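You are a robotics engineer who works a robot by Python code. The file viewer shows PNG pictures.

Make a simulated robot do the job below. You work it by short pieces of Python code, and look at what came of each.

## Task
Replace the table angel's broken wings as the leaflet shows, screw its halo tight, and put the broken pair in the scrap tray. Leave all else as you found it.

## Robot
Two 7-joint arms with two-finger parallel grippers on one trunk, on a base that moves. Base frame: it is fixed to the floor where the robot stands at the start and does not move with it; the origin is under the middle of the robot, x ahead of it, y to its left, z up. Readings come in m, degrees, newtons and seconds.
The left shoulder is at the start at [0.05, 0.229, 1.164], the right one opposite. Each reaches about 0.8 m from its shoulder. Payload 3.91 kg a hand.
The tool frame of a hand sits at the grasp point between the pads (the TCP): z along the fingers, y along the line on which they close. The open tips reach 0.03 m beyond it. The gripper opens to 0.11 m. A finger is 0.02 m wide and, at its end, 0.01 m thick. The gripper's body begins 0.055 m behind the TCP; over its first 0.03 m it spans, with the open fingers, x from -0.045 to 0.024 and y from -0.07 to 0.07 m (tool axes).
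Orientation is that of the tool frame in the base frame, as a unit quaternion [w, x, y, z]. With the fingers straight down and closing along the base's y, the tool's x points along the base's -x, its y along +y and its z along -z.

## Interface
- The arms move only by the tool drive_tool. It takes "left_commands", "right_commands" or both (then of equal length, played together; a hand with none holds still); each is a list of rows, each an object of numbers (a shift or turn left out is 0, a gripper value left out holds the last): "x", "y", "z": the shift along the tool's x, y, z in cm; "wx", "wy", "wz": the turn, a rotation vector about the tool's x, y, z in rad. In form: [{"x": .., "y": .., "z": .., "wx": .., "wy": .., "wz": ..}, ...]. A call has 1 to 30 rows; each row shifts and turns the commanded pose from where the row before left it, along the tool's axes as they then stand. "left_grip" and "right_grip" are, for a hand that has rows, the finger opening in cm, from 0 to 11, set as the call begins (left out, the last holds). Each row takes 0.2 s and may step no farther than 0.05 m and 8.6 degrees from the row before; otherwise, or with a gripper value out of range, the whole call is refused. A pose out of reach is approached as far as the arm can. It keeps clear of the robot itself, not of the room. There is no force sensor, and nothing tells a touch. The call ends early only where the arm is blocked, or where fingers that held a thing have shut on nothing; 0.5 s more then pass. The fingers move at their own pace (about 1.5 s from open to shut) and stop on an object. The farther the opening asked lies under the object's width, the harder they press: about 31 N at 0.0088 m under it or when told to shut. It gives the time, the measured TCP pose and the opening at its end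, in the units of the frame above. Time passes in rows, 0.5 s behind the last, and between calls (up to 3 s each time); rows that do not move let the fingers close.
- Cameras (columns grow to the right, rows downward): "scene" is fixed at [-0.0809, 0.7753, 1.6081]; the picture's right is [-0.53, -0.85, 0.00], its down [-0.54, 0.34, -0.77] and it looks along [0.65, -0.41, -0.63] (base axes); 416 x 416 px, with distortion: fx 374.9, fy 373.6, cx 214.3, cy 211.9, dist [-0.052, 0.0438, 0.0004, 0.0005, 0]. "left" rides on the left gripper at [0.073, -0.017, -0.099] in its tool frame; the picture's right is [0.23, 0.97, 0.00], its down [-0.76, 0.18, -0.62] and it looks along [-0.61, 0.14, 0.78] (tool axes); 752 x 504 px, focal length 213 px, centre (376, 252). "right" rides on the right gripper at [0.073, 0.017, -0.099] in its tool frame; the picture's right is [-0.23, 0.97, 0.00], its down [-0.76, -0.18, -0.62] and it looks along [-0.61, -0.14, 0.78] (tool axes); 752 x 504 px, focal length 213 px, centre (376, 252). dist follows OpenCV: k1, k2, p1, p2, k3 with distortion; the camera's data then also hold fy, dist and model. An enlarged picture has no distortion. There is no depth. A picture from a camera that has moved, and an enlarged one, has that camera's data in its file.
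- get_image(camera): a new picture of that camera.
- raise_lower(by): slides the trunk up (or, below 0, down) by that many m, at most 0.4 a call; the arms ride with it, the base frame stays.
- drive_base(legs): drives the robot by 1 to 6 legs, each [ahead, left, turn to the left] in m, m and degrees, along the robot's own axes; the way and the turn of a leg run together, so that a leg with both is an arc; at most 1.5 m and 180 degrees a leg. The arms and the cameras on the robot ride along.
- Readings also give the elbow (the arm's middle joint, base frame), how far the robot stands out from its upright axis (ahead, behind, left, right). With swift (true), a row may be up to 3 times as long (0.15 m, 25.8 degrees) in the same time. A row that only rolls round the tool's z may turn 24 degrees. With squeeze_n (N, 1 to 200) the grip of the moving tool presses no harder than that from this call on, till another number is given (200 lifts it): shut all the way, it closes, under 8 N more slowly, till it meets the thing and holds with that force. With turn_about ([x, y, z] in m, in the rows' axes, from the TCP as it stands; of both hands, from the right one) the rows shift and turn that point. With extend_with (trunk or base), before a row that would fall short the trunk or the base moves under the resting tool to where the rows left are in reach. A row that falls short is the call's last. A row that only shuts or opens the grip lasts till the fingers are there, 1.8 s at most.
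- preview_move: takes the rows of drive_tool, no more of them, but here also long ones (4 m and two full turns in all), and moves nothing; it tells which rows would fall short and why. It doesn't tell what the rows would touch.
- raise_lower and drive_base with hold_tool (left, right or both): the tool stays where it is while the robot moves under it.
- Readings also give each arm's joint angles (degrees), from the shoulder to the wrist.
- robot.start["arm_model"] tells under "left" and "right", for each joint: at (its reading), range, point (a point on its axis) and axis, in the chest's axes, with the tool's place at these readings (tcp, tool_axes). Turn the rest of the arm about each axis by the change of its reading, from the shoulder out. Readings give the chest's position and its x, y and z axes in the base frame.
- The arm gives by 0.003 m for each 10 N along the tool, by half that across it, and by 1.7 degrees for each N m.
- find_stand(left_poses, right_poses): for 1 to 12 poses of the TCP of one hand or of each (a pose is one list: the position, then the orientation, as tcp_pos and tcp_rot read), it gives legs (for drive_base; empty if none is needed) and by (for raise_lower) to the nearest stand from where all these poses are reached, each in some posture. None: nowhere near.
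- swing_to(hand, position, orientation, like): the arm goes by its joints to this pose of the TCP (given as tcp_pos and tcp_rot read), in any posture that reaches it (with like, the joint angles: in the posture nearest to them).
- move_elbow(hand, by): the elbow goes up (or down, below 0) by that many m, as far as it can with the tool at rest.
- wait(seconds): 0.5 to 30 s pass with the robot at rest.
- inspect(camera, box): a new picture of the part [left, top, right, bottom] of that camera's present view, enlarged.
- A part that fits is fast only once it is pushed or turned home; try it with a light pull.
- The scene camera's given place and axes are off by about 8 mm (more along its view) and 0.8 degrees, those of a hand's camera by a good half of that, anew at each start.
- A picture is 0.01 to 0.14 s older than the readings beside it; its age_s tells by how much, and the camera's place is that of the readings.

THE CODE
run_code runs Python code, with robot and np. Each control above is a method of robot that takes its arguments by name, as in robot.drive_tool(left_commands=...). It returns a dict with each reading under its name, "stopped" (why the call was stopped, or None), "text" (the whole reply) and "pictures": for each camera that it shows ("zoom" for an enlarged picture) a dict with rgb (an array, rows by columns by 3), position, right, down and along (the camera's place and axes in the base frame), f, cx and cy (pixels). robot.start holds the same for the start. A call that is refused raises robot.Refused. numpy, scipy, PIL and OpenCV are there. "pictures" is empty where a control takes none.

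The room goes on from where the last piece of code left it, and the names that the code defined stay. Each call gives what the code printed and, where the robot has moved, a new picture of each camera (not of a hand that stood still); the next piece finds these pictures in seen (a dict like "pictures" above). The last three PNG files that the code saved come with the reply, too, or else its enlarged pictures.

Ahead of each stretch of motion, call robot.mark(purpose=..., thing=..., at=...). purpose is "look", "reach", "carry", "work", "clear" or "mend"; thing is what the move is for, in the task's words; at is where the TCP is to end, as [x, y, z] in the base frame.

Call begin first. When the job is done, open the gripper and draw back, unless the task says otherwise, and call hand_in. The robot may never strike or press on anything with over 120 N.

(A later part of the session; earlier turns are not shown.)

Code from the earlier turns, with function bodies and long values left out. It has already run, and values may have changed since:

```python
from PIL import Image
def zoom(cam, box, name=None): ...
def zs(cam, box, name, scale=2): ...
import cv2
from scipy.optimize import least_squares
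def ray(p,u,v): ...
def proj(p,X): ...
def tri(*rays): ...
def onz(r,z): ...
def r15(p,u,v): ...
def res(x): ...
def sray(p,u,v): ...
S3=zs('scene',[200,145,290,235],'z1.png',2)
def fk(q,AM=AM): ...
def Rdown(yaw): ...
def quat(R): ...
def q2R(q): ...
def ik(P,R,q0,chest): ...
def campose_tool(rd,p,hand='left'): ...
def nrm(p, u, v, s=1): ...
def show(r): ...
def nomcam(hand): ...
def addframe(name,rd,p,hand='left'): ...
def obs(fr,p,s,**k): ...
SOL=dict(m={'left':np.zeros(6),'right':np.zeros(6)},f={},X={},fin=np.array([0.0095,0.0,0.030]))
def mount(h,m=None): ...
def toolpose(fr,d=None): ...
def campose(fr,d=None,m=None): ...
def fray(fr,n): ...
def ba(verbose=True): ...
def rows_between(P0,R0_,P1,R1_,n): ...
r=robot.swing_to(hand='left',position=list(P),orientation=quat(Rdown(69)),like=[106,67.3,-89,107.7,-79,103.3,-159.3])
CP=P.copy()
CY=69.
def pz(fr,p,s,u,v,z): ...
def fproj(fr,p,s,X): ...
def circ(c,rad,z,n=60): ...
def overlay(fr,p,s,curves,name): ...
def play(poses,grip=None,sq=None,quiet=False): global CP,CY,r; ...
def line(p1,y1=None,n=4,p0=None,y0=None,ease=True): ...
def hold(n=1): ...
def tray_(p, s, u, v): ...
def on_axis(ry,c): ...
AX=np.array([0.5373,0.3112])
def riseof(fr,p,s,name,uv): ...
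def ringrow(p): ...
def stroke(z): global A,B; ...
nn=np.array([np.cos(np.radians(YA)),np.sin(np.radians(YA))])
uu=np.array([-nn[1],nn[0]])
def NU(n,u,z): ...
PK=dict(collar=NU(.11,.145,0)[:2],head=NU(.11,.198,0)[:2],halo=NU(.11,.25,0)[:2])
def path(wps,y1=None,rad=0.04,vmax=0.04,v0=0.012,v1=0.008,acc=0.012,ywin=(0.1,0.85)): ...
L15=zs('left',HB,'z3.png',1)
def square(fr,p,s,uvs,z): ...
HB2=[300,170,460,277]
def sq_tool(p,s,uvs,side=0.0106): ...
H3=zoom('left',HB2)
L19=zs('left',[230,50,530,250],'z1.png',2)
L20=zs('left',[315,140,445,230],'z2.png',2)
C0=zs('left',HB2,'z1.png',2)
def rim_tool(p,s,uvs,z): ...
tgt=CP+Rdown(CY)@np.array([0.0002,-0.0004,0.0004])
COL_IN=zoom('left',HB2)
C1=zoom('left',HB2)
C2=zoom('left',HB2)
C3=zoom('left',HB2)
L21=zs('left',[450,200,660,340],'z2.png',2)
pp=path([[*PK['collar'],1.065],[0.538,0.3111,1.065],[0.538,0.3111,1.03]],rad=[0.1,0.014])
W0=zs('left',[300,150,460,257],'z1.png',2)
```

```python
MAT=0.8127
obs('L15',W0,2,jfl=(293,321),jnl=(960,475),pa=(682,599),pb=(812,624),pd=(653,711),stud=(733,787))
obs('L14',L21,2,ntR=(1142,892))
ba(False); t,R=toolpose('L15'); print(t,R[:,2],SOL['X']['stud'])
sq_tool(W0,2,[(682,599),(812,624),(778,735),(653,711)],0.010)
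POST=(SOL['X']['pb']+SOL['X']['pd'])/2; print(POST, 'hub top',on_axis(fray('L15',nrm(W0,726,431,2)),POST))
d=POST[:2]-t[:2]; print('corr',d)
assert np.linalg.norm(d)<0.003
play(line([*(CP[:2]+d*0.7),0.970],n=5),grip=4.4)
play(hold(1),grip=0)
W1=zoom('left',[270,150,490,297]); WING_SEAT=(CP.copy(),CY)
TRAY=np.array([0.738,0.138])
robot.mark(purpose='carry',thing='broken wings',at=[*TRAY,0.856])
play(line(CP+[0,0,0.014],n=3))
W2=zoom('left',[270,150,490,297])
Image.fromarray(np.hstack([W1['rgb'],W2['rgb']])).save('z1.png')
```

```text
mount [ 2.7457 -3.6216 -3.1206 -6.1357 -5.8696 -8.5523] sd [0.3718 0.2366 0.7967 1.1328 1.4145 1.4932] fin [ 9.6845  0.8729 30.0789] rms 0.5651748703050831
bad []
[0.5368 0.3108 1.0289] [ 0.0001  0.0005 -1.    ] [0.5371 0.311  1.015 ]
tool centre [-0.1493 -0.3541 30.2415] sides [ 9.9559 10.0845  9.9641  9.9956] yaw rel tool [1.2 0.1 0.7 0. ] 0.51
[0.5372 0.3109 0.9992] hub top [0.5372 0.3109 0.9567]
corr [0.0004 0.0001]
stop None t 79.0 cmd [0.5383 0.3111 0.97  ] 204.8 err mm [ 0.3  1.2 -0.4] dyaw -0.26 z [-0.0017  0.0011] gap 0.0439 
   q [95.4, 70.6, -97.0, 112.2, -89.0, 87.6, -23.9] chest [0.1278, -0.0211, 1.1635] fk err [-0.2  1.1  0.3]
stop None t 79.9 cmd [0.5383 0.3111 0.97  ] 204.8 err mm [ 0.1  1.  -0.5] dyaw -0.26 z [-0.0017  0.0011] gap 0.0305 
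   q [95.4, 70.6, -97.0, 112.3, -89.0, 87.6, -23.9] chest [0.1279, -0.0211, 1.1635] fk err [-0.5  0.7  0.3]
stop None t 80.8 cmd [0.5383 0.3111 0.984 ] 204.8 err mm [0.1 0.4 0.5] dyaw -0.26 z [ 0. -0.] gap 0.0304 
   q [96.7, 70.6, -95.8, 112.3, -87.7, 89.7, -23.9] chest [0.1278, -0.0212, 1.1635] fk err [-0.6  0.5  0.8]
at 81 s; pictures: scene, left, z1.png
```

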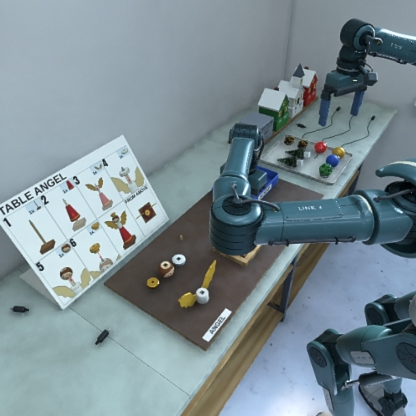

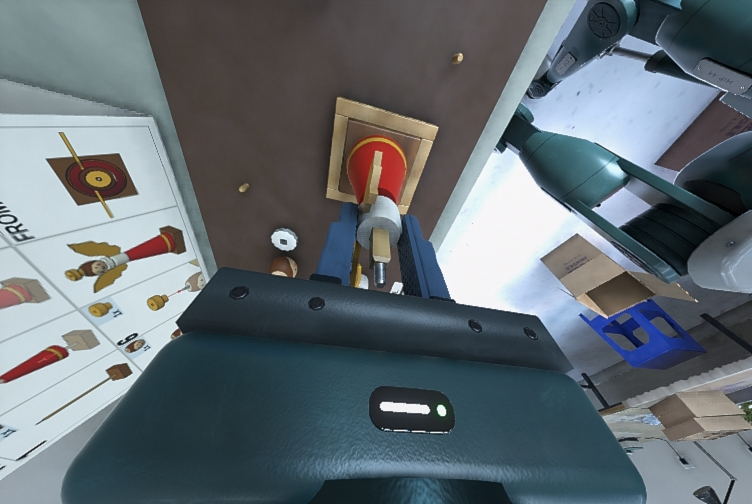

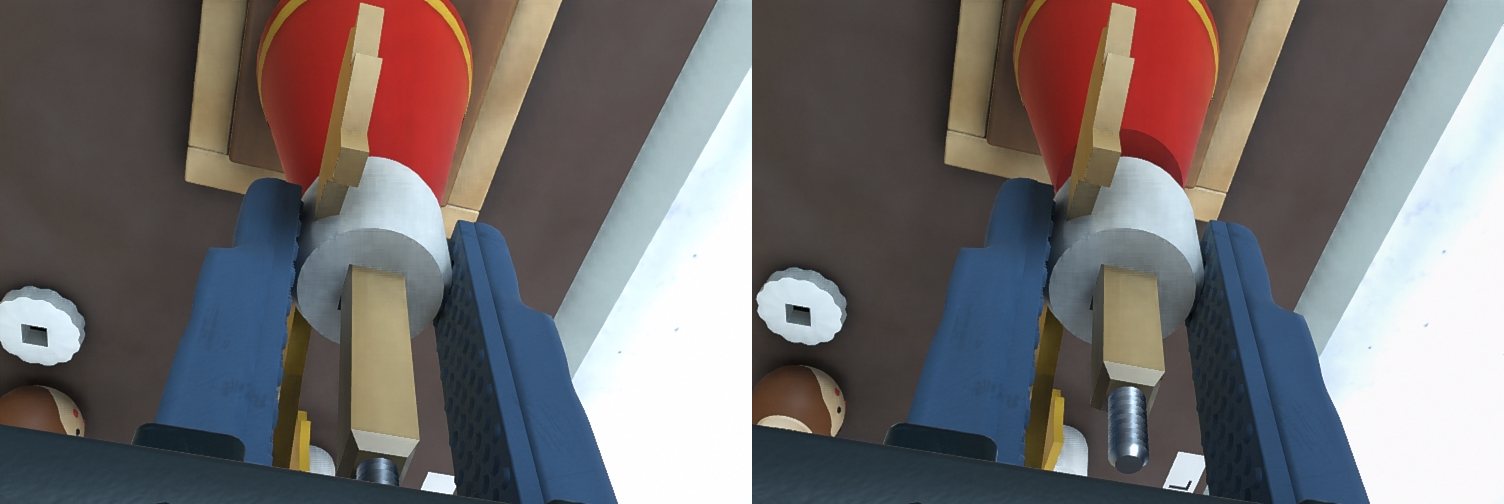

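```python
b=pz('S',S3,2,113,487,MAT); top=on_axis(fray('S',nrm(S3,112,399,2)),b); print(b,top)
tc=np.array([pz('S',S3,2,u,v,top[2]) for u,v in [(106,400),(404,143),(728,262),(455,540)]]); print(tc,tc.mean(0))
print([((c[:2]-AX)@nn,(c[:2]-AX)@uu) for c in tc])
TRAY=tc.mean(0)[:2]-0.018*nn-0.008*uu; print(TRAY)
pts=[CP,np.r_[CP[:2],1.075],np.r_[TRAY,1.03],np.r_[TRAY,0.856]]
print(robot.preview_move(left_commands=sum([rows_between(a,Rdown(CY),b,Rdown(CY),1) for a,b in zip(pts,pts[1:])],[]))['text'])
for j3 in [-100,-85,-70]:
    q,e,el=ik(pts[-1],Rdown(CY),np.array([80,25,j3,50,-95,75,-40.]),np.array(r['chest position'])); w=pts[-1]+[0,0,.19]
    sh=np.array(r['chest position'])+[0.05,0.229,0]
    seg=np.r_[np.linspace(el,w,50),np.linspace(sh,el,50)]
    print(q,e,el,np.linalg.norm(seg-[*AX,1.015],axis=1).min())
```

```text
[0.7809 0.2574 0.8127] [0.7809 0.2574 0.8532]
[[0.7815 0.2595 0.8532]
 [0.8671 0.0692 0.8532]
 [0.7325 0.0122 0.8532]
 [0.6487 0.1988 0.8532]] [0.7574 0.1349 0.8532]
[(np.float64(0.20163513737688257), np.float64(-0.14709109430096992)), (np.float64(0.20184248520301393), np.float64(-0.35580271531584207)), (np.float64(0.05570276654621371), np.float64(-0.35272725735278954)), (np.float64(0.055666989030975084), np.float64(-0.1482000545811559))]
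[0.7443 0.1202]
every row is in reach
[ 80.3854  11.5667 -96.0019  41.2606 -90.3097  77.7046 -35.021 ] 0.001260088039369236 [0.4808 0.2505 1.11  ] 0.11839488767860053
[ 77.9734  11.6724 -89.1117  41.2606 -96.6559  80.1425 -35.1721] 0.0011906029194923104 [0.4788 0.251  1.0997] 0.11216379795377664
[  75.5433   11.4907  -82.1581   41.2606 -103.0282   82.5721  -35.5985] 0.0011421232786330143 [0.4765 0.2502 1.0893] 0.10706992735213526
at 81 s; pictures: scene
```

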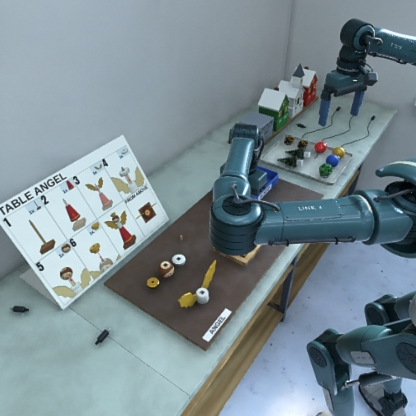

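```python
robot.mark(purpose='carry',thing='broken wings',at=[*TRAY,0.856])
pp=path([[CP[0],CP[1],1.078],[*TRAY,1.04],[*TRAY,0.895]],rad=[0.016,0.08],v0=0.01,acc=0.006,v1=0.012)
print(len(pp)); play(pp); print(r['left_elbow'])
T0=zs('left',[220,60,540,290],'z1.png',1.5); addframe('L16',r,T0)
T1=zs('scene',[195,140,295,240],'z2.png',2)
```

```text
17
stop None t 84.7 cmd [0.7443 0.1202 0.895 ] 204.8 err mm [-1.3 -0.8  1.3] dyaw -0.26 z [-0.0017  0.0011] gap 0.0304 
   q [84.6, 13.9, -96.1, 46.5, -88.7, 81.1, -32.7] chest [0.1279, -0.0212, 1.1632] fk err [-1.2  1.4  1.5]
[0.4843, 0.2628, 1.1328]
at 85 s; pictures: scene, left, z1.png, z2.png
```

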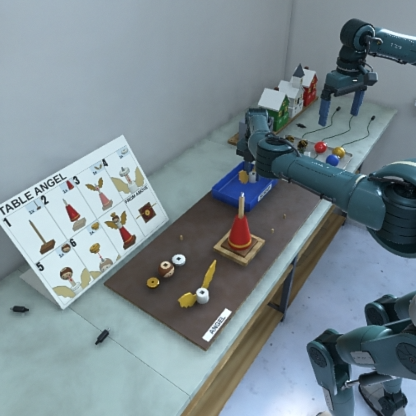

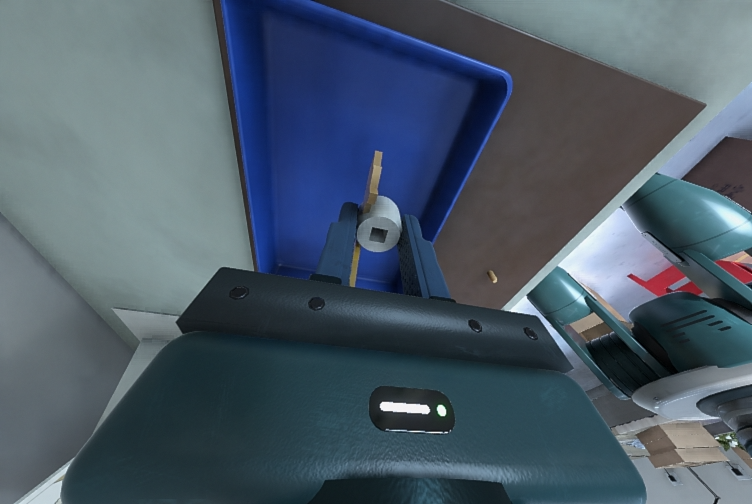

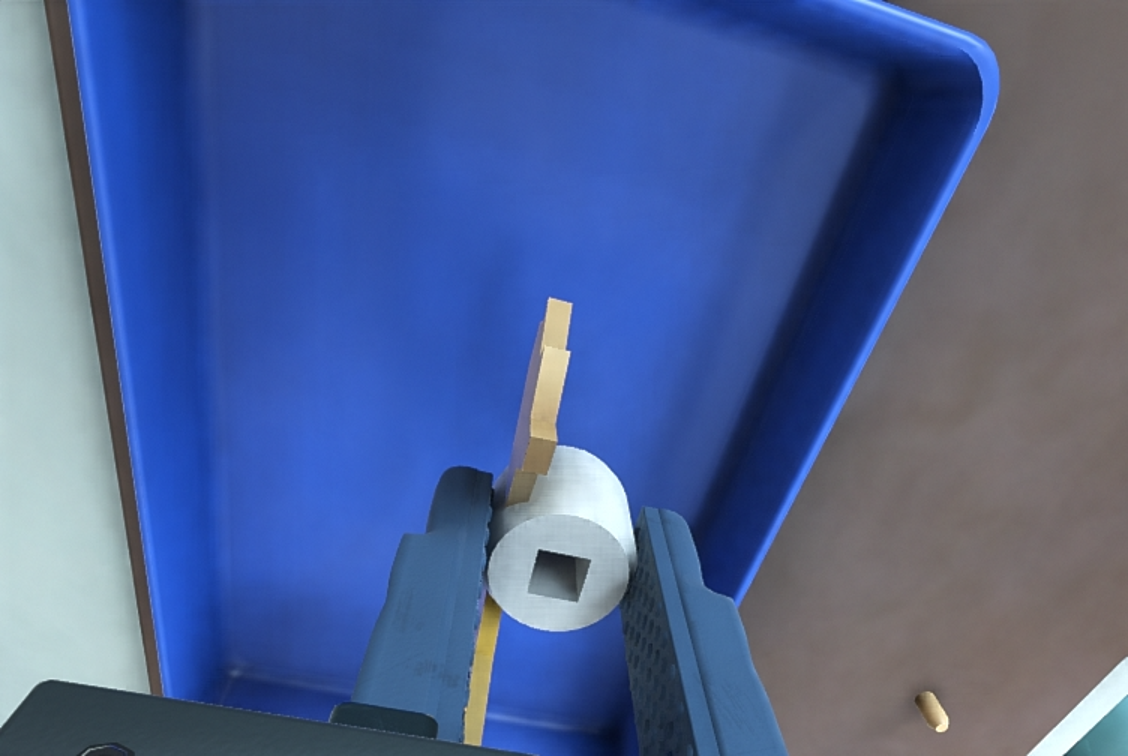

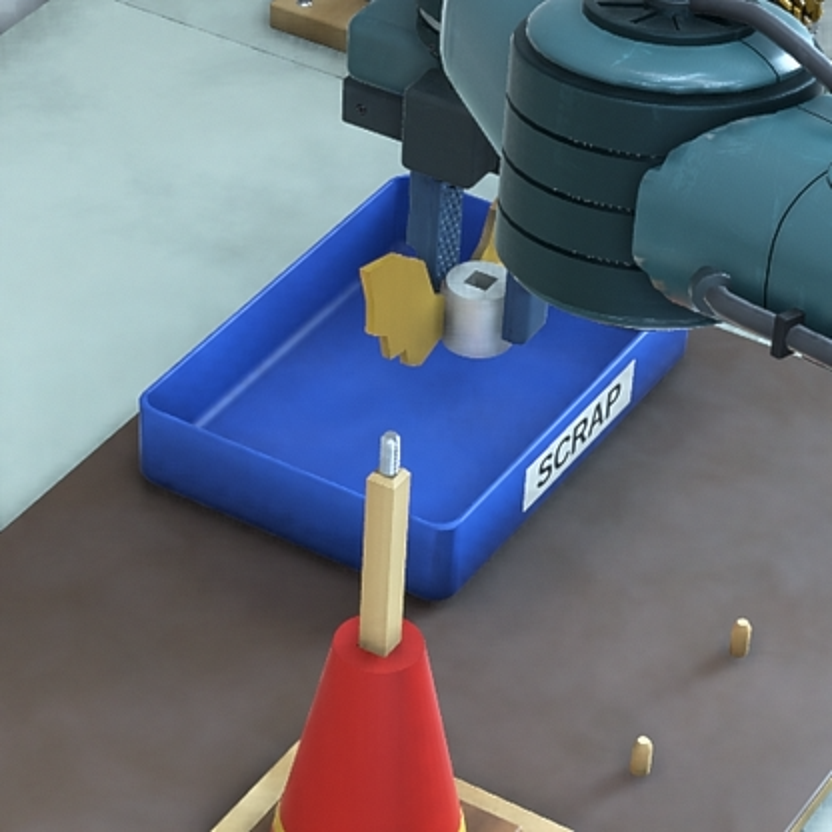

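```python
play(path([[*TRAY,0.8562]],v0=0.014,v1=0.005,acc=0.008))
T2=zoom('left',[270,130,490,277])
robot.mark(purpose='clear',thing='broken wings',at=list(CP+[0,0,0.08]))
play(hold(1),grip=4.8)
T3=zoom('left',[270,130,490,277])
Image.fromarray(np.hstack([T2['rgb'],T3['rgb']])).save('z1.png')
NW=np.mean([SOL['X'][k] for k in ['hnl','hnr','hfr','hfl']],0); print(NW)
pts=[CP,np.r_[CP[:2],1.07],np.r_[NW[:2],1.07],np.r_[NW[:2],0.852],np.r_[NW[:2],1.07],np.r_[AX,1.07],np.r_[AX,0.97]]
print(robot.preview_move(left_commands=sum([rows_between(a,Rdown(CY),b,Rdown(CY),1) for a,b in zip(pts,pts[1:])],[]))['text'])
pp=path([[*CP[:2],1.07],[*NW[:2],1.07],[*NW[:2],0.895]],y1=CY-0.35,rad=[0.12,0.11])
for p,y in pp: print(p,round(np.linalg.norm(p[:2]-AX),3))
```

```text
stop None t 85.9 cmd [0.7443 0.1202 0.8562] 204.8 err mm [-1.7  0.5  1.3] dyaw -0.26 z [-0.0017  0.0011] gap 0.0304 
   q [80.9, 12.1, -96.8, 42.6, -89.6, 77.7, -34.5] chest [0.1278, -0.0211, 1.1632] fk err [-1.1  1.7  2.1]
stop None t 86.4 cmd [0.7443 0.1202 0.8562] 204.8 err mm [-1.7  0.4  1.2] dyaw -0.26 z [-0.0017  0.0011] gap 0.0477 
   q [80.9, 12.1, -96.8, 42.6, -89.6, 77.7, -34.5] chest [0.1278, -0.0211, 1.1632] fk err [-1.1  1.7  2.1]
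[0.4331 0.4949 0.8395]
every row is in reach
[0.7443 0.1202 0.8679] 0.282
[0.7443 0.1202 0.8912] 0.282
[0.7443 0.1202 0.9262] 0.282
[0.7438 0.1208 0.965 ] 0.281
[0.7393 0.1263 1.0031] 0.274
[0.727  0.141  1.0365] 0.255
[0.7069 0.1652 1.0587] 0.224
[0.683  0.194  1.0685] 0.187
[0.6582 0.2239 1.07  ] 0.149
[0.6334 0.2538 1.07  ] 0.112
[0.6086 0.2836 1.07  ] 0.076
[0.5837 0.3135 1.07  ] 0.046
[0.5589 0.3434 1.07  ] 0.039
[0.5341 0.3733 1.07  ] 0.062
[0.5092 0.4032 1.07  ] 0.096
[0.4845 0.433  1.0674] 0.133
[0.4611 0.4611 1.055 ] 0.168
[0.4436 0.4823 1.0281] 0.195
[0.435  0.4926 0.992 ] 0.208
[0.4331 0.4949 0.9533] 0.211
[0.4331 0.4949 0.9222] 0.211
[0.4331 0.4949 0.9028] 0.211
[0.4331 0.4949 0.895 ] 0.211
at 86 s; pictures: scene, left, z1.png
```

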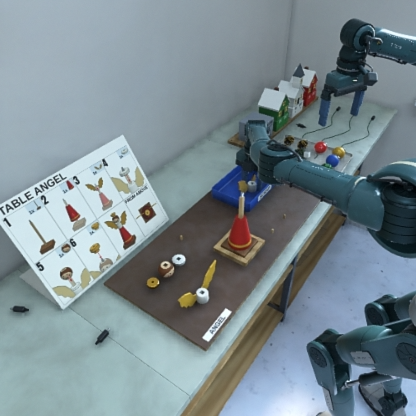

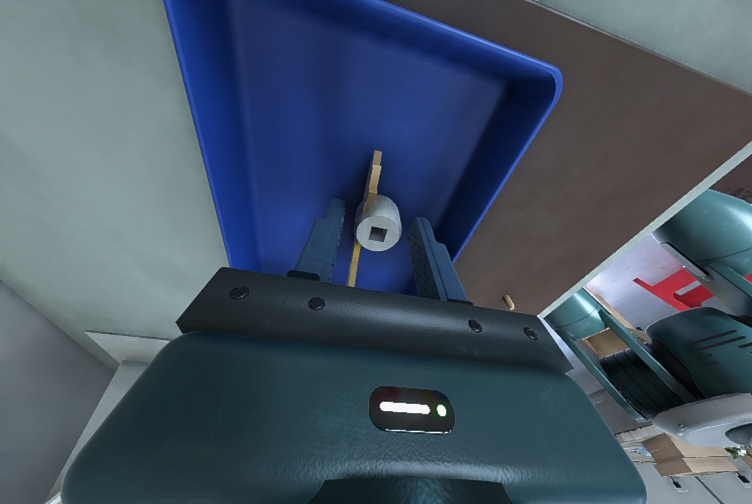

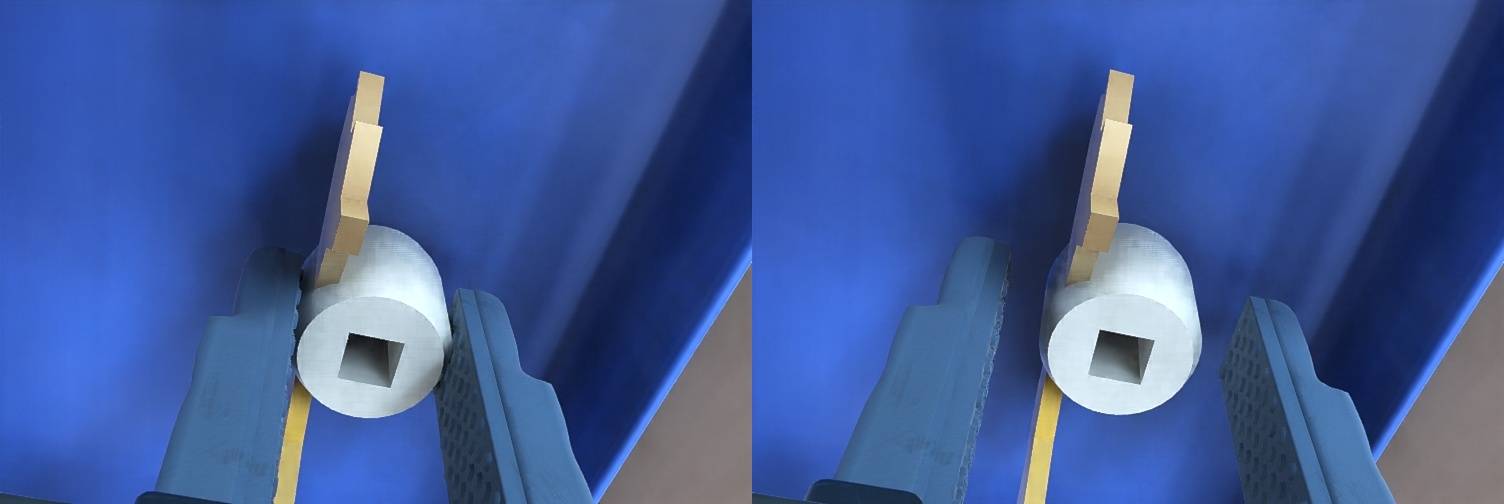

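```python
robot.mark(purpose='reach',thing='new wings',at=[*NW[:2],0.852])
pp=path([[*CP[:2],1.078],[*NW[:2],1.078],[*NW[:2],0.885]],y1=CY-0.35,rad=[0.12,0.11])
play(pp); print(r['left_elbow'])
N0=zs('left',[315,160,445,247],'z1.png',2); addframe('L17',r,N0)
```

```text
stop None t 91.7 cmd [0.4331 0.4949 0.885 ] 204.4 err mm [ 1.9 -0.1  0.7] dyaw 0.09 z [-0.0017  0.0011] gap 0.0477 
   q [95.1, 99.9, -110.8, 107.3, -95.7, 75.3, -57.1] chest [0.1285, -0.0193, 1.1634] fk err [1.1 1.8 0.1]
[0.1451, 0.5199, 1.1546]
at 92 s; pictures: scene, left, z1.png
```

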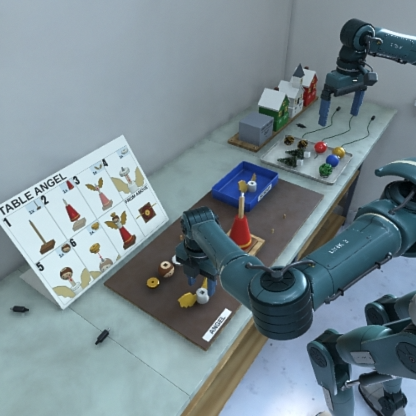

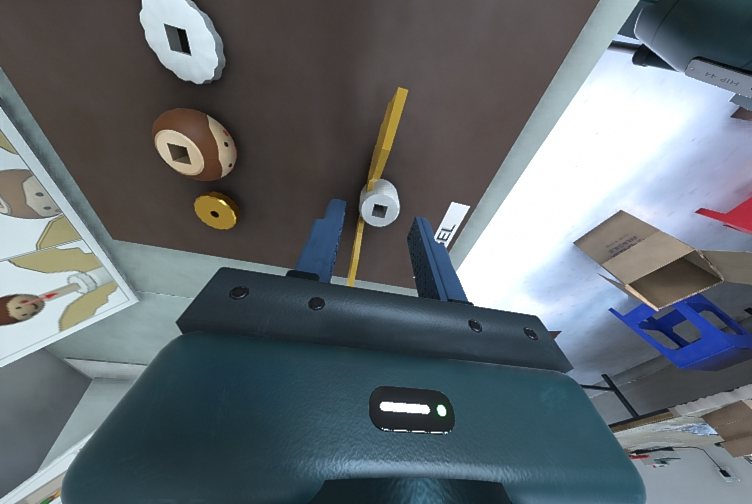

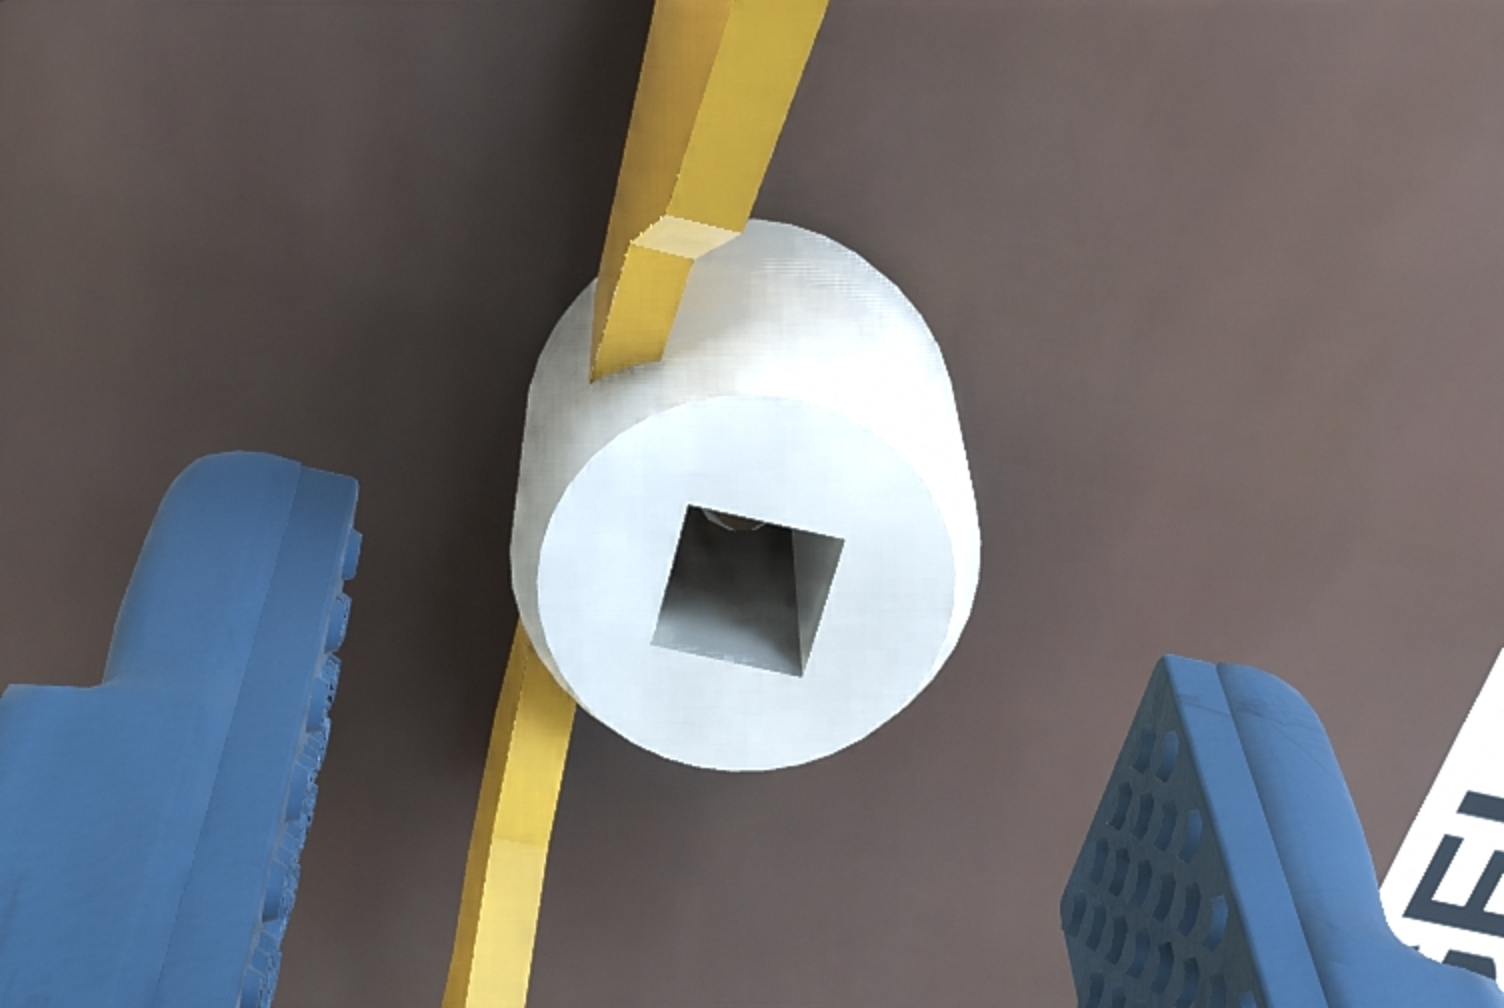

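```python
NUV=[(688,504),(845,539),(802,677),(650,644)]
sq_tool(N0,2,NUV)
obs('L17',N0,2,hfr=NUV[0],hnr=NUV[1],hnl=NUV[2],hfl=NUV[3]); ba(False)
square('L17',N0,2,NUV,SOL['X']['hnl'][2])
N1=zs('left',[100,10,300,235],'z1.png',2)
sq_tool(T2,1,[(349,332),(405,343),(391,388),(337,377)])
```

```text
tool centre [ 0.26    1.0631 44.8074] sides [10.574  10.6175 10.6321 10.5764] yaw rel tool [-0.2 -0.4 -0.4 -0.7] -0.42
mount [ 2.6651 -3.5644 -3.0012 -5.983  -5.8405 -8.3858] sd [0.3649 0.231  0.79   1.121  1.4119 1.4516] fin [ 9.6733  0.8351 30.0707] rms 0.5602570132175619
bad []
centre [0.4333 0.4949 0.8394] sides [10.6555 10.701  10.7145 10.6585] ang rel jig [ 0.2 -0.  -0.  -0.3] -0.05 tool yaw rel jig 0.4 in tool [-0.3886  1.2487 46.039 ] tool [0.4346 0.495  0.8854]
tool centre [ 0.5188 -0.3246 11.3057] sides [10.6169 10.6223 10.7538 10.407 ] yaw rel tool [ 0.4  0.9 -0.8  0.1] 0.16
at 92 s; pictures: z1.png
```

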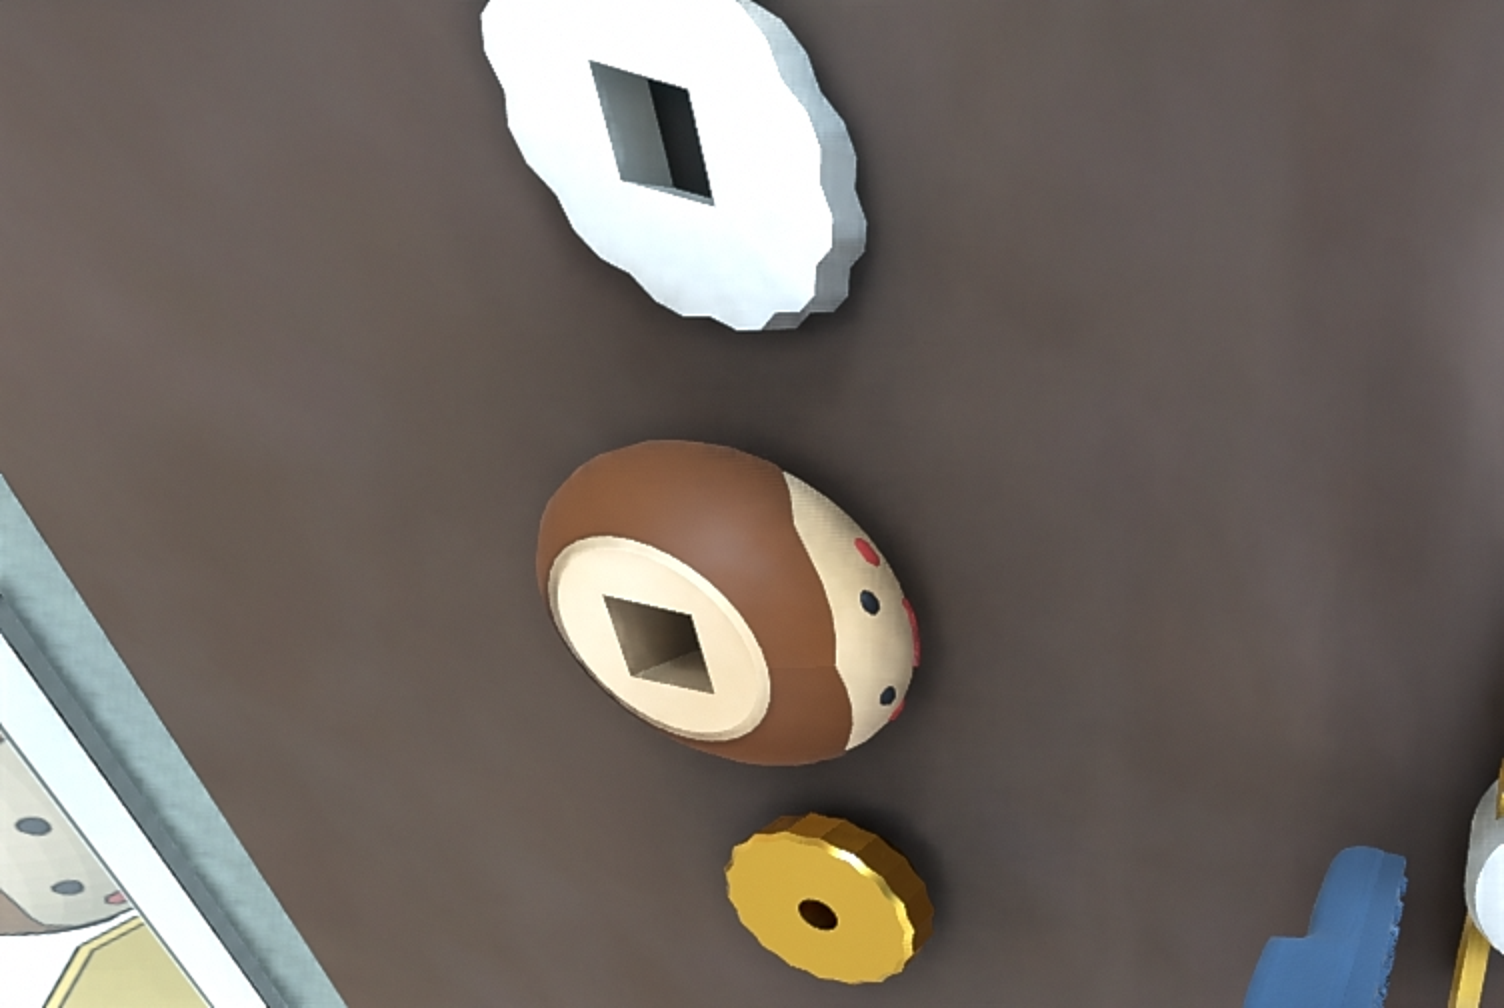

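```python
obs('L17',N1,2,ca=(589,60),cb=(689,90),cc=(715,207),cd=(621,180),ha=(603,595),hb=(693,615),hc=(714,693),hd=(631,675),halop=(818,914))
obs('L14',C3,1,ca=(1092-752,241),cb=(1165.5-752,255),cc=(1147-752,316),cd=(1076-752,302))
obs('L11',H3,1,ha=(339.5,320.5),hb=(422,336),hc=(399.5,398.5),hd=(321.5,385)); obs('L8',L15,1,halop=(369.5,404.5))
tgt=CP+Rdown(CY)@np.array([-0.0001,0.0011,0.0334])
play(line(tgt,CY-0.4,n=4),grip=4.2)
play(hold(1),grip=0)
N2=zoom('left',HB2)
assert r['stopped'] is None and 0.029<r['left_finger_gap']<0.033
robot.mark(purpose='carry',thing='new wings',at=[*AX,0.970])
pp=path([[*CP[:2],1.078],[0.5378,0.3110,1.078],[0.5378,0.3110,1.066]],y1=204.9,rad=[0.10,0.012],v0=0.01,acc=0.01,v1=0.006)
for p,y in pp: print(p,round(np.linalg.norm(p[:2]-AX),3))
Image.fromarray(N2['rgb']).resize((1504,1008),Image.BICUBIC).save('z1.png')
```

```text
stop None t 92.8 cmd [0.432  0.4945 0.8516] 204.0 err mm [0.7 0.3 0.9] dyaw -0.09 z [-0.0055 -0.0012] gap 0.0415 
   q [91.6, 97.8, -114.2, 105.6, -96.6, 68.4, -56.9] chest [0.1283, -0.0193, 1.1634] fk err [0.6 0.7 0.3]
stop None t 93.8 cmd [0.432  0.4945 0.8516] 204.0 err mm [0.9 0.3 1. ] dyaw -0.09 z [-0.0044  0.0005] gap 0.0306 
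   q [91.6, 97.8, -114.2, 105.6, -96.6, 68.4, -56.9] chest [0.1283, -0.0193, 1.1634] fk err [0.6 0.7 0.3]
[0.432  0.4945 0.8612] 0.211
[0.432  0.4945 0.8805] 0.211
[0.432  0.4945 0.9093] 0.211
[0.432  0.4945 0.9478] 0.211
[0.4322 0.4942 0.9863] 0.211
[0.4356 0.4884 1.024 ] 0.204
[0.4461 0.4702 1.0557] 0.183
[0.463  0.4409 1.0732] 0.149
[0.482  0.4079 1.078 ] 0.111
[0.5012 0.3745 1.078 ] 0.073
[0.5185 0.3445 1.078 ] 0.038
[0.531  0.3229 1.078 ] 0.013
[0.5374 0.3118 1.0717] 0.001
[0.5378 0.311  1.066 ] 0.001
at 94 s; pictures: scene, left, z1.png
```

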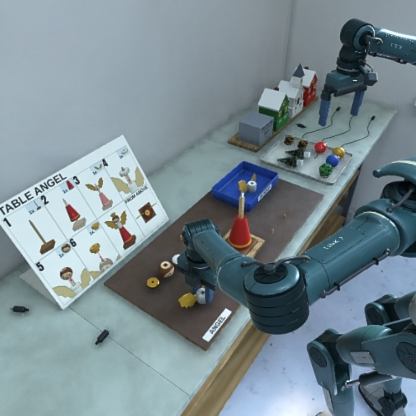

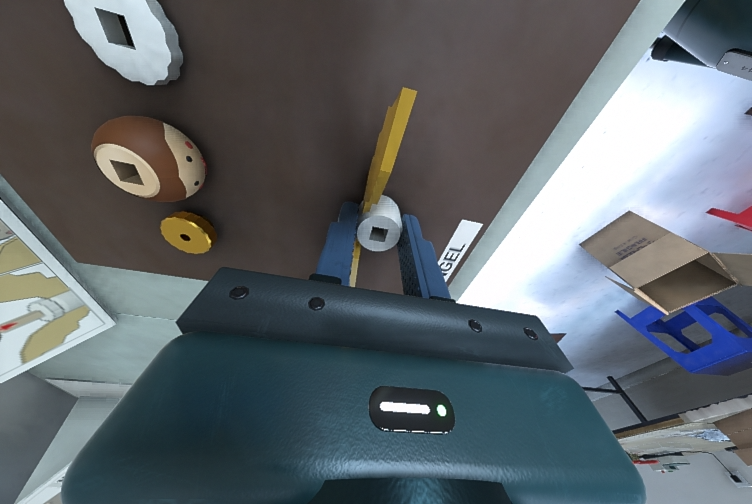

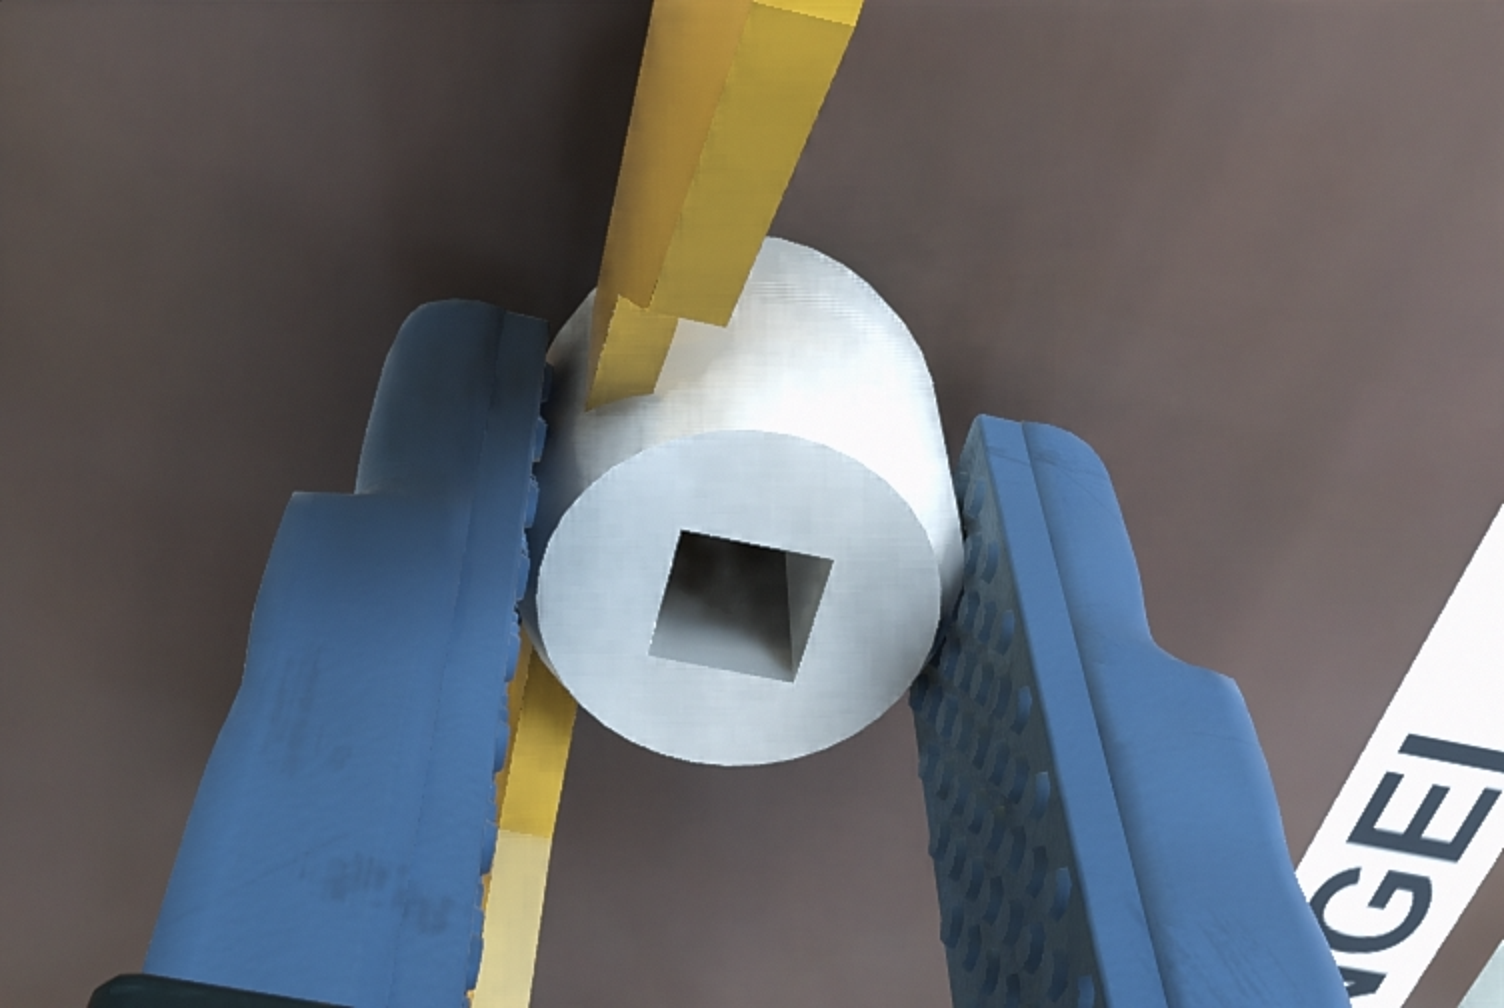

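```python
sq_tool(N2,2,[(681,529),(834,560),(793,682),(647,654)])
play(pp); print(r['left_elbow'])
WB=[230,40,530,240]
N3=zs('left',WB,'z1.png',2); addframe('L18',r,N3)
N4=zs('left',[300,145,460,252],'z2.png',2)
```

```text
tool centre [ 0.3559 -0.1432 12.4275] sides [10.6456 10.5673 10.6117 10.5755] yaw rel tool [ 0.  -0.3  0.1 -0.1] -0.07
stop None t 97.1 cmd [0.5378 0.311  1.066 ] 204.9 err mm [-1.5 -1.3  0.5] dyaw -0.4 z [-0.0006  0.0028] gap 0.0305 
   q [105.2, 69.0, -90.8, 110.1, -80.2, 100.8, -23.5] chest [0.1284, -0.0193, 1.1634] fk err [-1.8 -0.5  0.3]
[0.3036, 0.4943, 1.199]
at 97 s; pictures: scene, left, z1.png, z2.png
```

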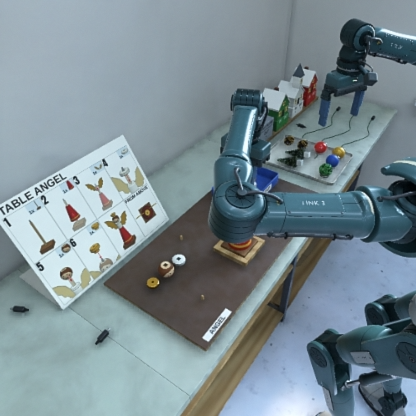

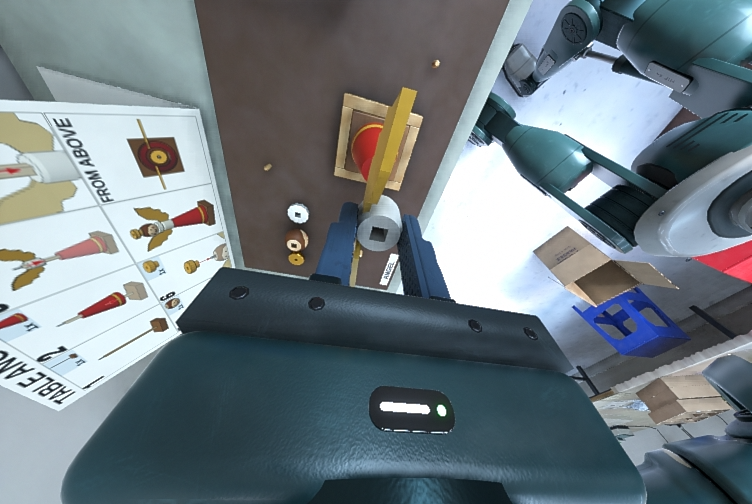

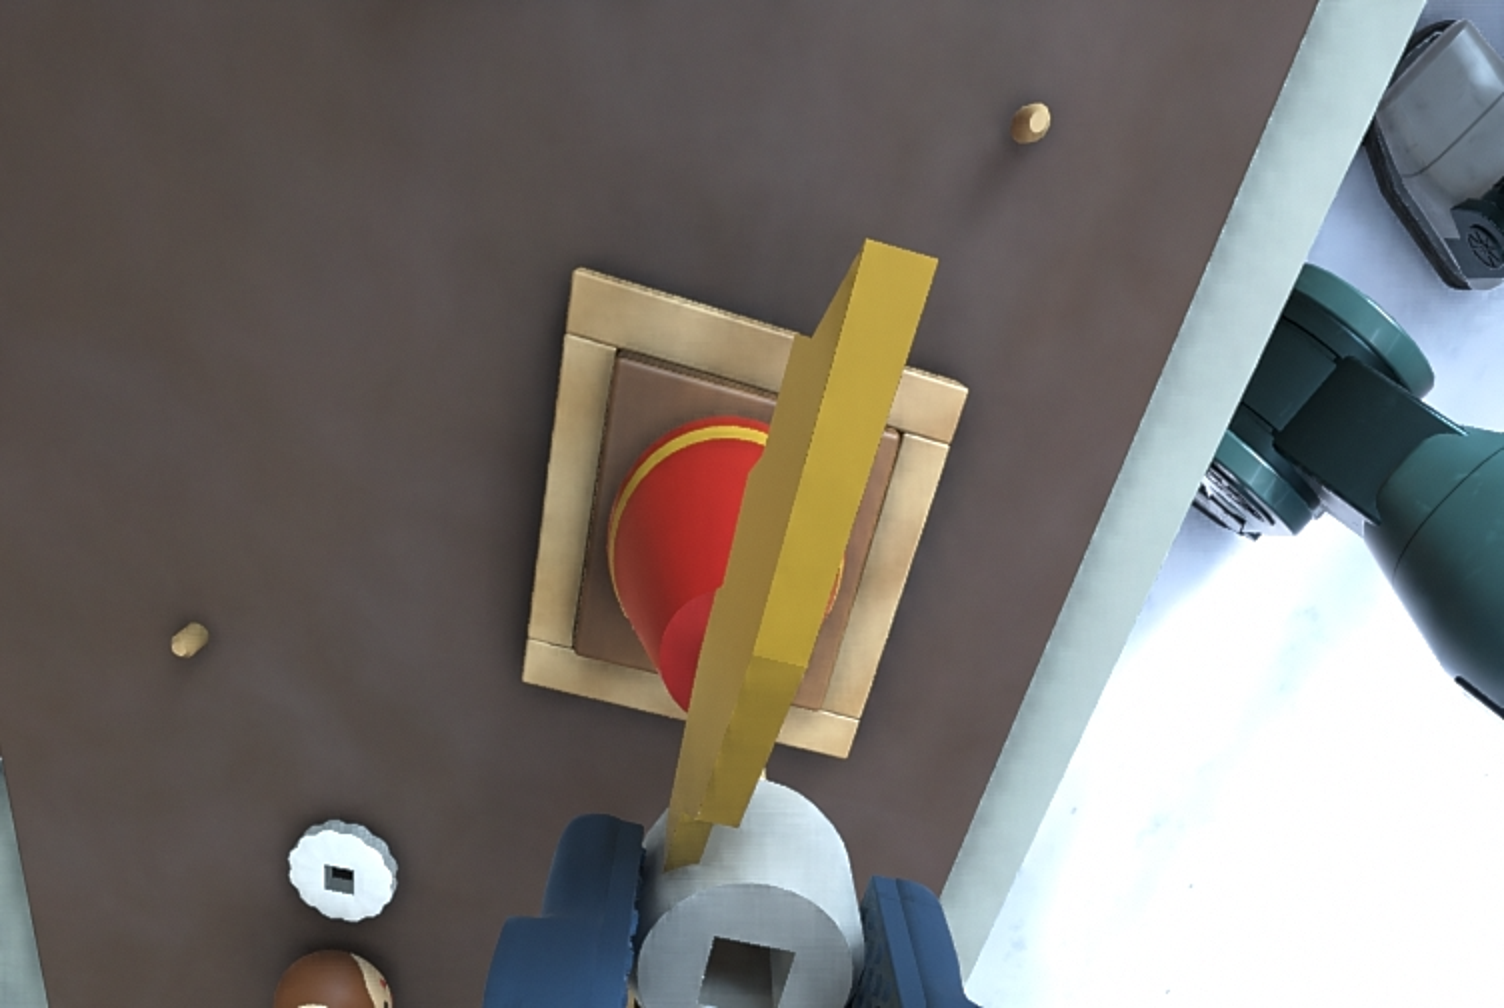

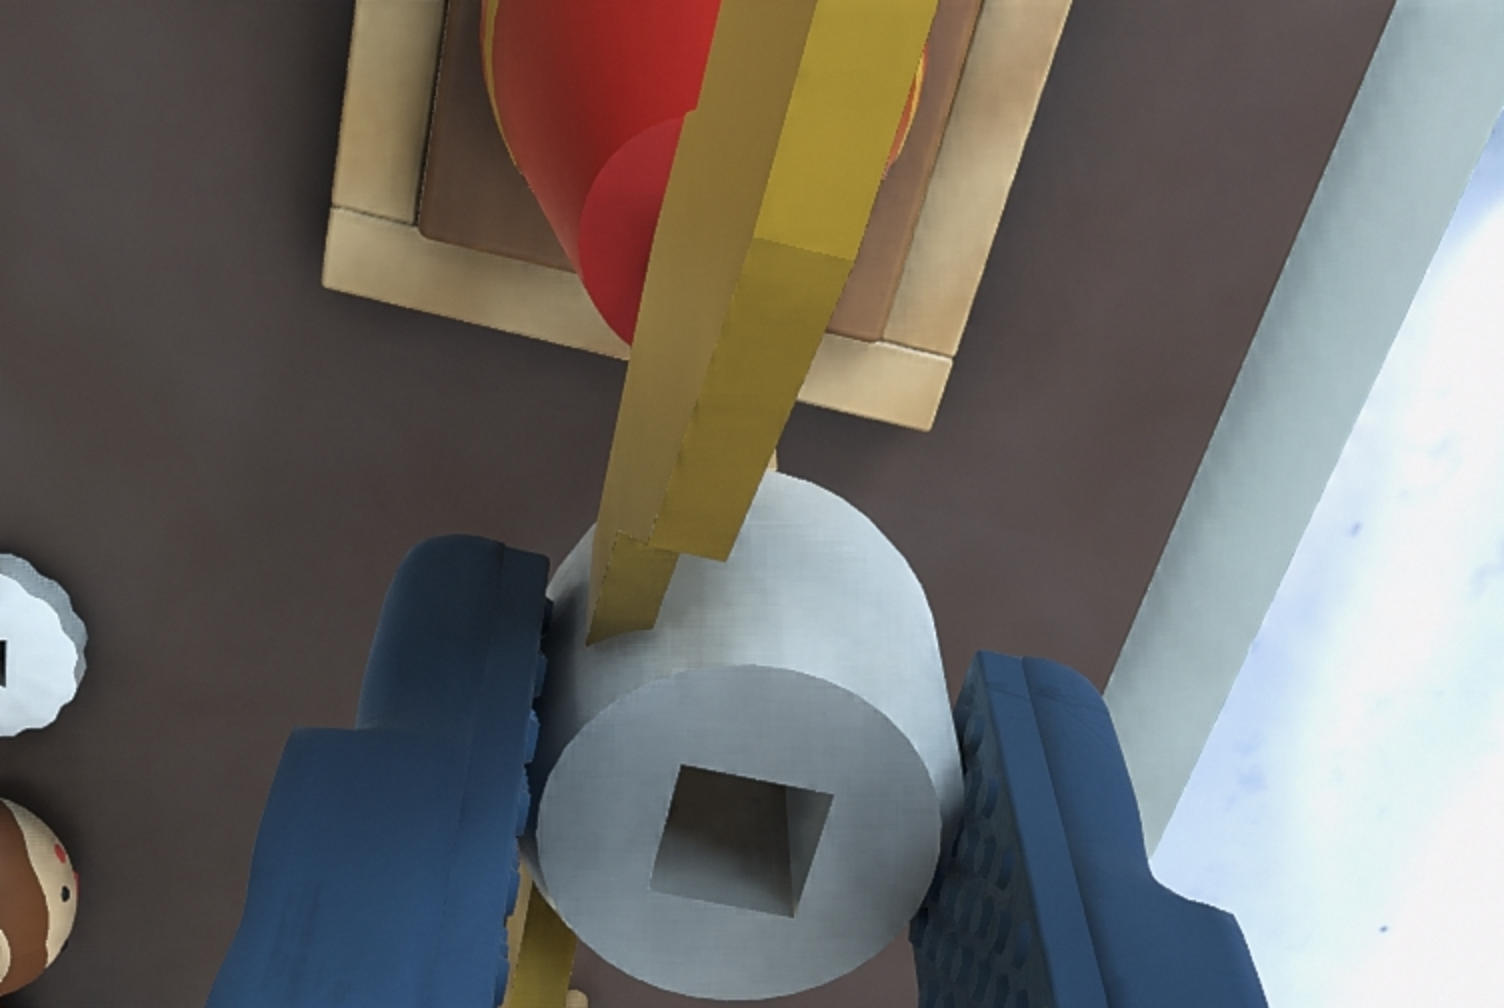

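```python
obs('L18',N3,2,jfr=(574,270),jnr=(969,387),jfl=(522,681),jnl=(847,758),peg1=(1038,121),peg3=(180,647),ca=(324,861),cb=(353,867),cc=(354,894),cd=(325,888))
obs('L18',N4,2,jfl=(321,287),jnl=(931,431))
ba(False); t,R=toolpose('L18'); print(t,R[:,2],np.degrees(np.arctan2(R[1,1],R[0,1]))%360)
POST=(SOL['X']['pb']+SOL['X']['pd'])/2; print('post',POST,'in tool',R.T@(POST-t)*1000)
print('bfr before',pz('L12',L19,2,620,295,.8316),'now',pz('L18',N3,2,617,357,.8316))
print('bfl before',pz('L12',L20,2,358,330,.8316),pz('L15',W0,2,401,269,.8316),'now',pz('L18',N4,2,419,236,.8316))
pb=SOL['X']['pb']; print('post edge pred',fproj('L18',N4,2,[[pb[0],pb[1],z] for z in [0.985,0.99,0.995]]),'seen 776,460')
print('scene stud', fproj('S',T1,2,SOL['X']['stud']),'seen (390,435)')
for k in ['ca','cc','ha','hc','halop']: print(k,SOL['X'][k])
```

```text
mount [ 2.6639 -3.5773 -2.973  -6.0778 -5.9362 -8.405 ] sd [0.3468 0.2218 0.785  1.0735 1.3224 1.4131] fin [ 9.6718  0.8294 30.0683] rms 0.5306058727521026
bad []
[0.5364 0.3092 1.0668] [-0.001   0.0016 -1.    ] 204.51709474842406
post [0.5372 0.3108 0.9992] in tool [-0.9786 -1.4205 67.6727]
bfr before [0.5892 0.2914 0.8316] now [0.5894 0.2921 0.8316]
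bfl before [0.5561 0.3638 0.8316] [0.5561 0.3641 0.8316] now [0.5564 0.3641 0.8316]
post edge pred [[775.5156 406.516 ]
 [777.024  427.8342]
 [778.5965 450.0593]] seen 776,460
scene stud [[391.528  432.3271]] seen (390,435)
ca [0.5868 0.4854 0.8226]
cc [0.5726 0.4906 0.8227]
ha [0.5637 0.5335 0.8477]
hc [0.5498 0.5386 0.8479]
halop [0.5358 0.5849 0.8293]
at 97 s; pictures: none, as the robot has not moved
```

```python
REFS=[('L12',L19)]
def rect(fr,p,X,half=0.012,res=0.00025):
    g=np.arange(-half,half+1e-9,res); xx,yy=np.meshgrid(g,g)
    Pn=np.stack([X[0]+xx.ravel(),X[1]+yy.ravel(),np.full(xx.size,X[2])],1)
    uv=(fproj(fr,p,1,Pn)-0.5).astype(np.float32).reshape(len(g),len(g),2)
    h,w=p['rgb'].shape[:2]
    if uv[...,0].min()<0 or uv[...,1].min()<0 or uv[...,0].max()>w-1 or uv[...,1].max()>h-1: return None
    return cv2.remap(p['rgb'],uv[...,0],uv[...,1],cv2.INTER_LINEAR).astype(np.float32)[...,0]
def locate(fr,p,names=('jfr','jnr','jfl','jnl','peg1','peg3'),ref=None):
    ref=ref or REFS[0]; addframe(fr,r,p); got=[]
    for n in names:
        X=SOL['X'][n]; a=rect(ref[0],ref[1],X,0.007); b=rect(fr,p,X,0.012)
        if a is None or b is None: continue
        m=cv2.matchTemplate(b,a,cv2.TM_CCOEFF_NORMED); j,i=np.unravel_index(m.argmax(),m.shape)
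        if m.max()<0.85 or min(i,j)==0 or max(i,j)==m.shape[0]-1: continue
        sub=lambda l,c,r_: 0.5*(l-r_)/(l-2*c+r_)
        c=(m.shape[0]-1)/2; d=np.array([i+sub(*m[j,i-1:i+2])-c,j+sub(*m[j-1:j+2,i])-c,0])*0.00025
        got.append((n,nrm(p,*fproj(fr,p,1,X+d)[0]),m.max()))
    def f(d):
        t,R=campose(fr,d); c=(np.array([SOL['X'][g[0]] for g in got])-t)@R
        return np.r_[((c[:,:2]/c[:,2:]-np.array([g[1][:2] for g in got]))/0.0008).ravel(),d[:3]/0.0008,d[3:]/0.0015]
    s=least_squares(f,np.zeros(6),x_scale=0.001,loss='soft_l1',f_scale=2); SOL['f'][fr]=s.x
    t,R=toolpose(fr)
    print([(g[0],round(float(g[2]),2)) for g in got],'res',np.abs(s.fun).max().round(1))
    print('true tool',t,'tilt',R[:2,2],'yaw',round(np.degrees(np.arctan2(R[1,1],R[0,1]))%360,2),'post in tool',np.round(R.T@(POST-t)*1000,2))
    return t,R
d=Rdown(CY)@np.array([-0.0013,-0.0013,0])
play([(CP+d*0.8+[0,0,-0.002],CY+0.2),(CP+d+[0,0,-0.007],CY+0.3),(CP+d+[0,0,-0.014],CY+0.3),(CP+d+[0,0,-0.020],CY+0.3)])
N5=zoom('left',WB); locate('L19',N5); Image.fromarray(N5['rgb']).save('z1.png')
```

```text
stop None t 98.2 cmd [0.5384 0.3127 1.046 ] 205.2 err mm [-1.6 -0.5 -0.1] dyaw -0.2 z [-0.0017  0.0011] gap 0.0305 
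   q [102.8, 69.9, -91.7, 110.7, -82.2, 98.2, -23.6] chest [0.1283, -0.0193, 1.1634] fk err [-1.3  1.  -0.2]
[('jfr', 0.99), ('jnr', 1.0), ('jfl', 1.0), ('jnl', 0.97), ('peg3', 0.99)] res 0.4
true tool [0.5371 0.3121 1.0464] tilt [-0.0008  0.0016] yaw 205.03 post in tool [ 1.26  0.37 47.28]
at 98 s; pictures: scene, left, z1.png
```

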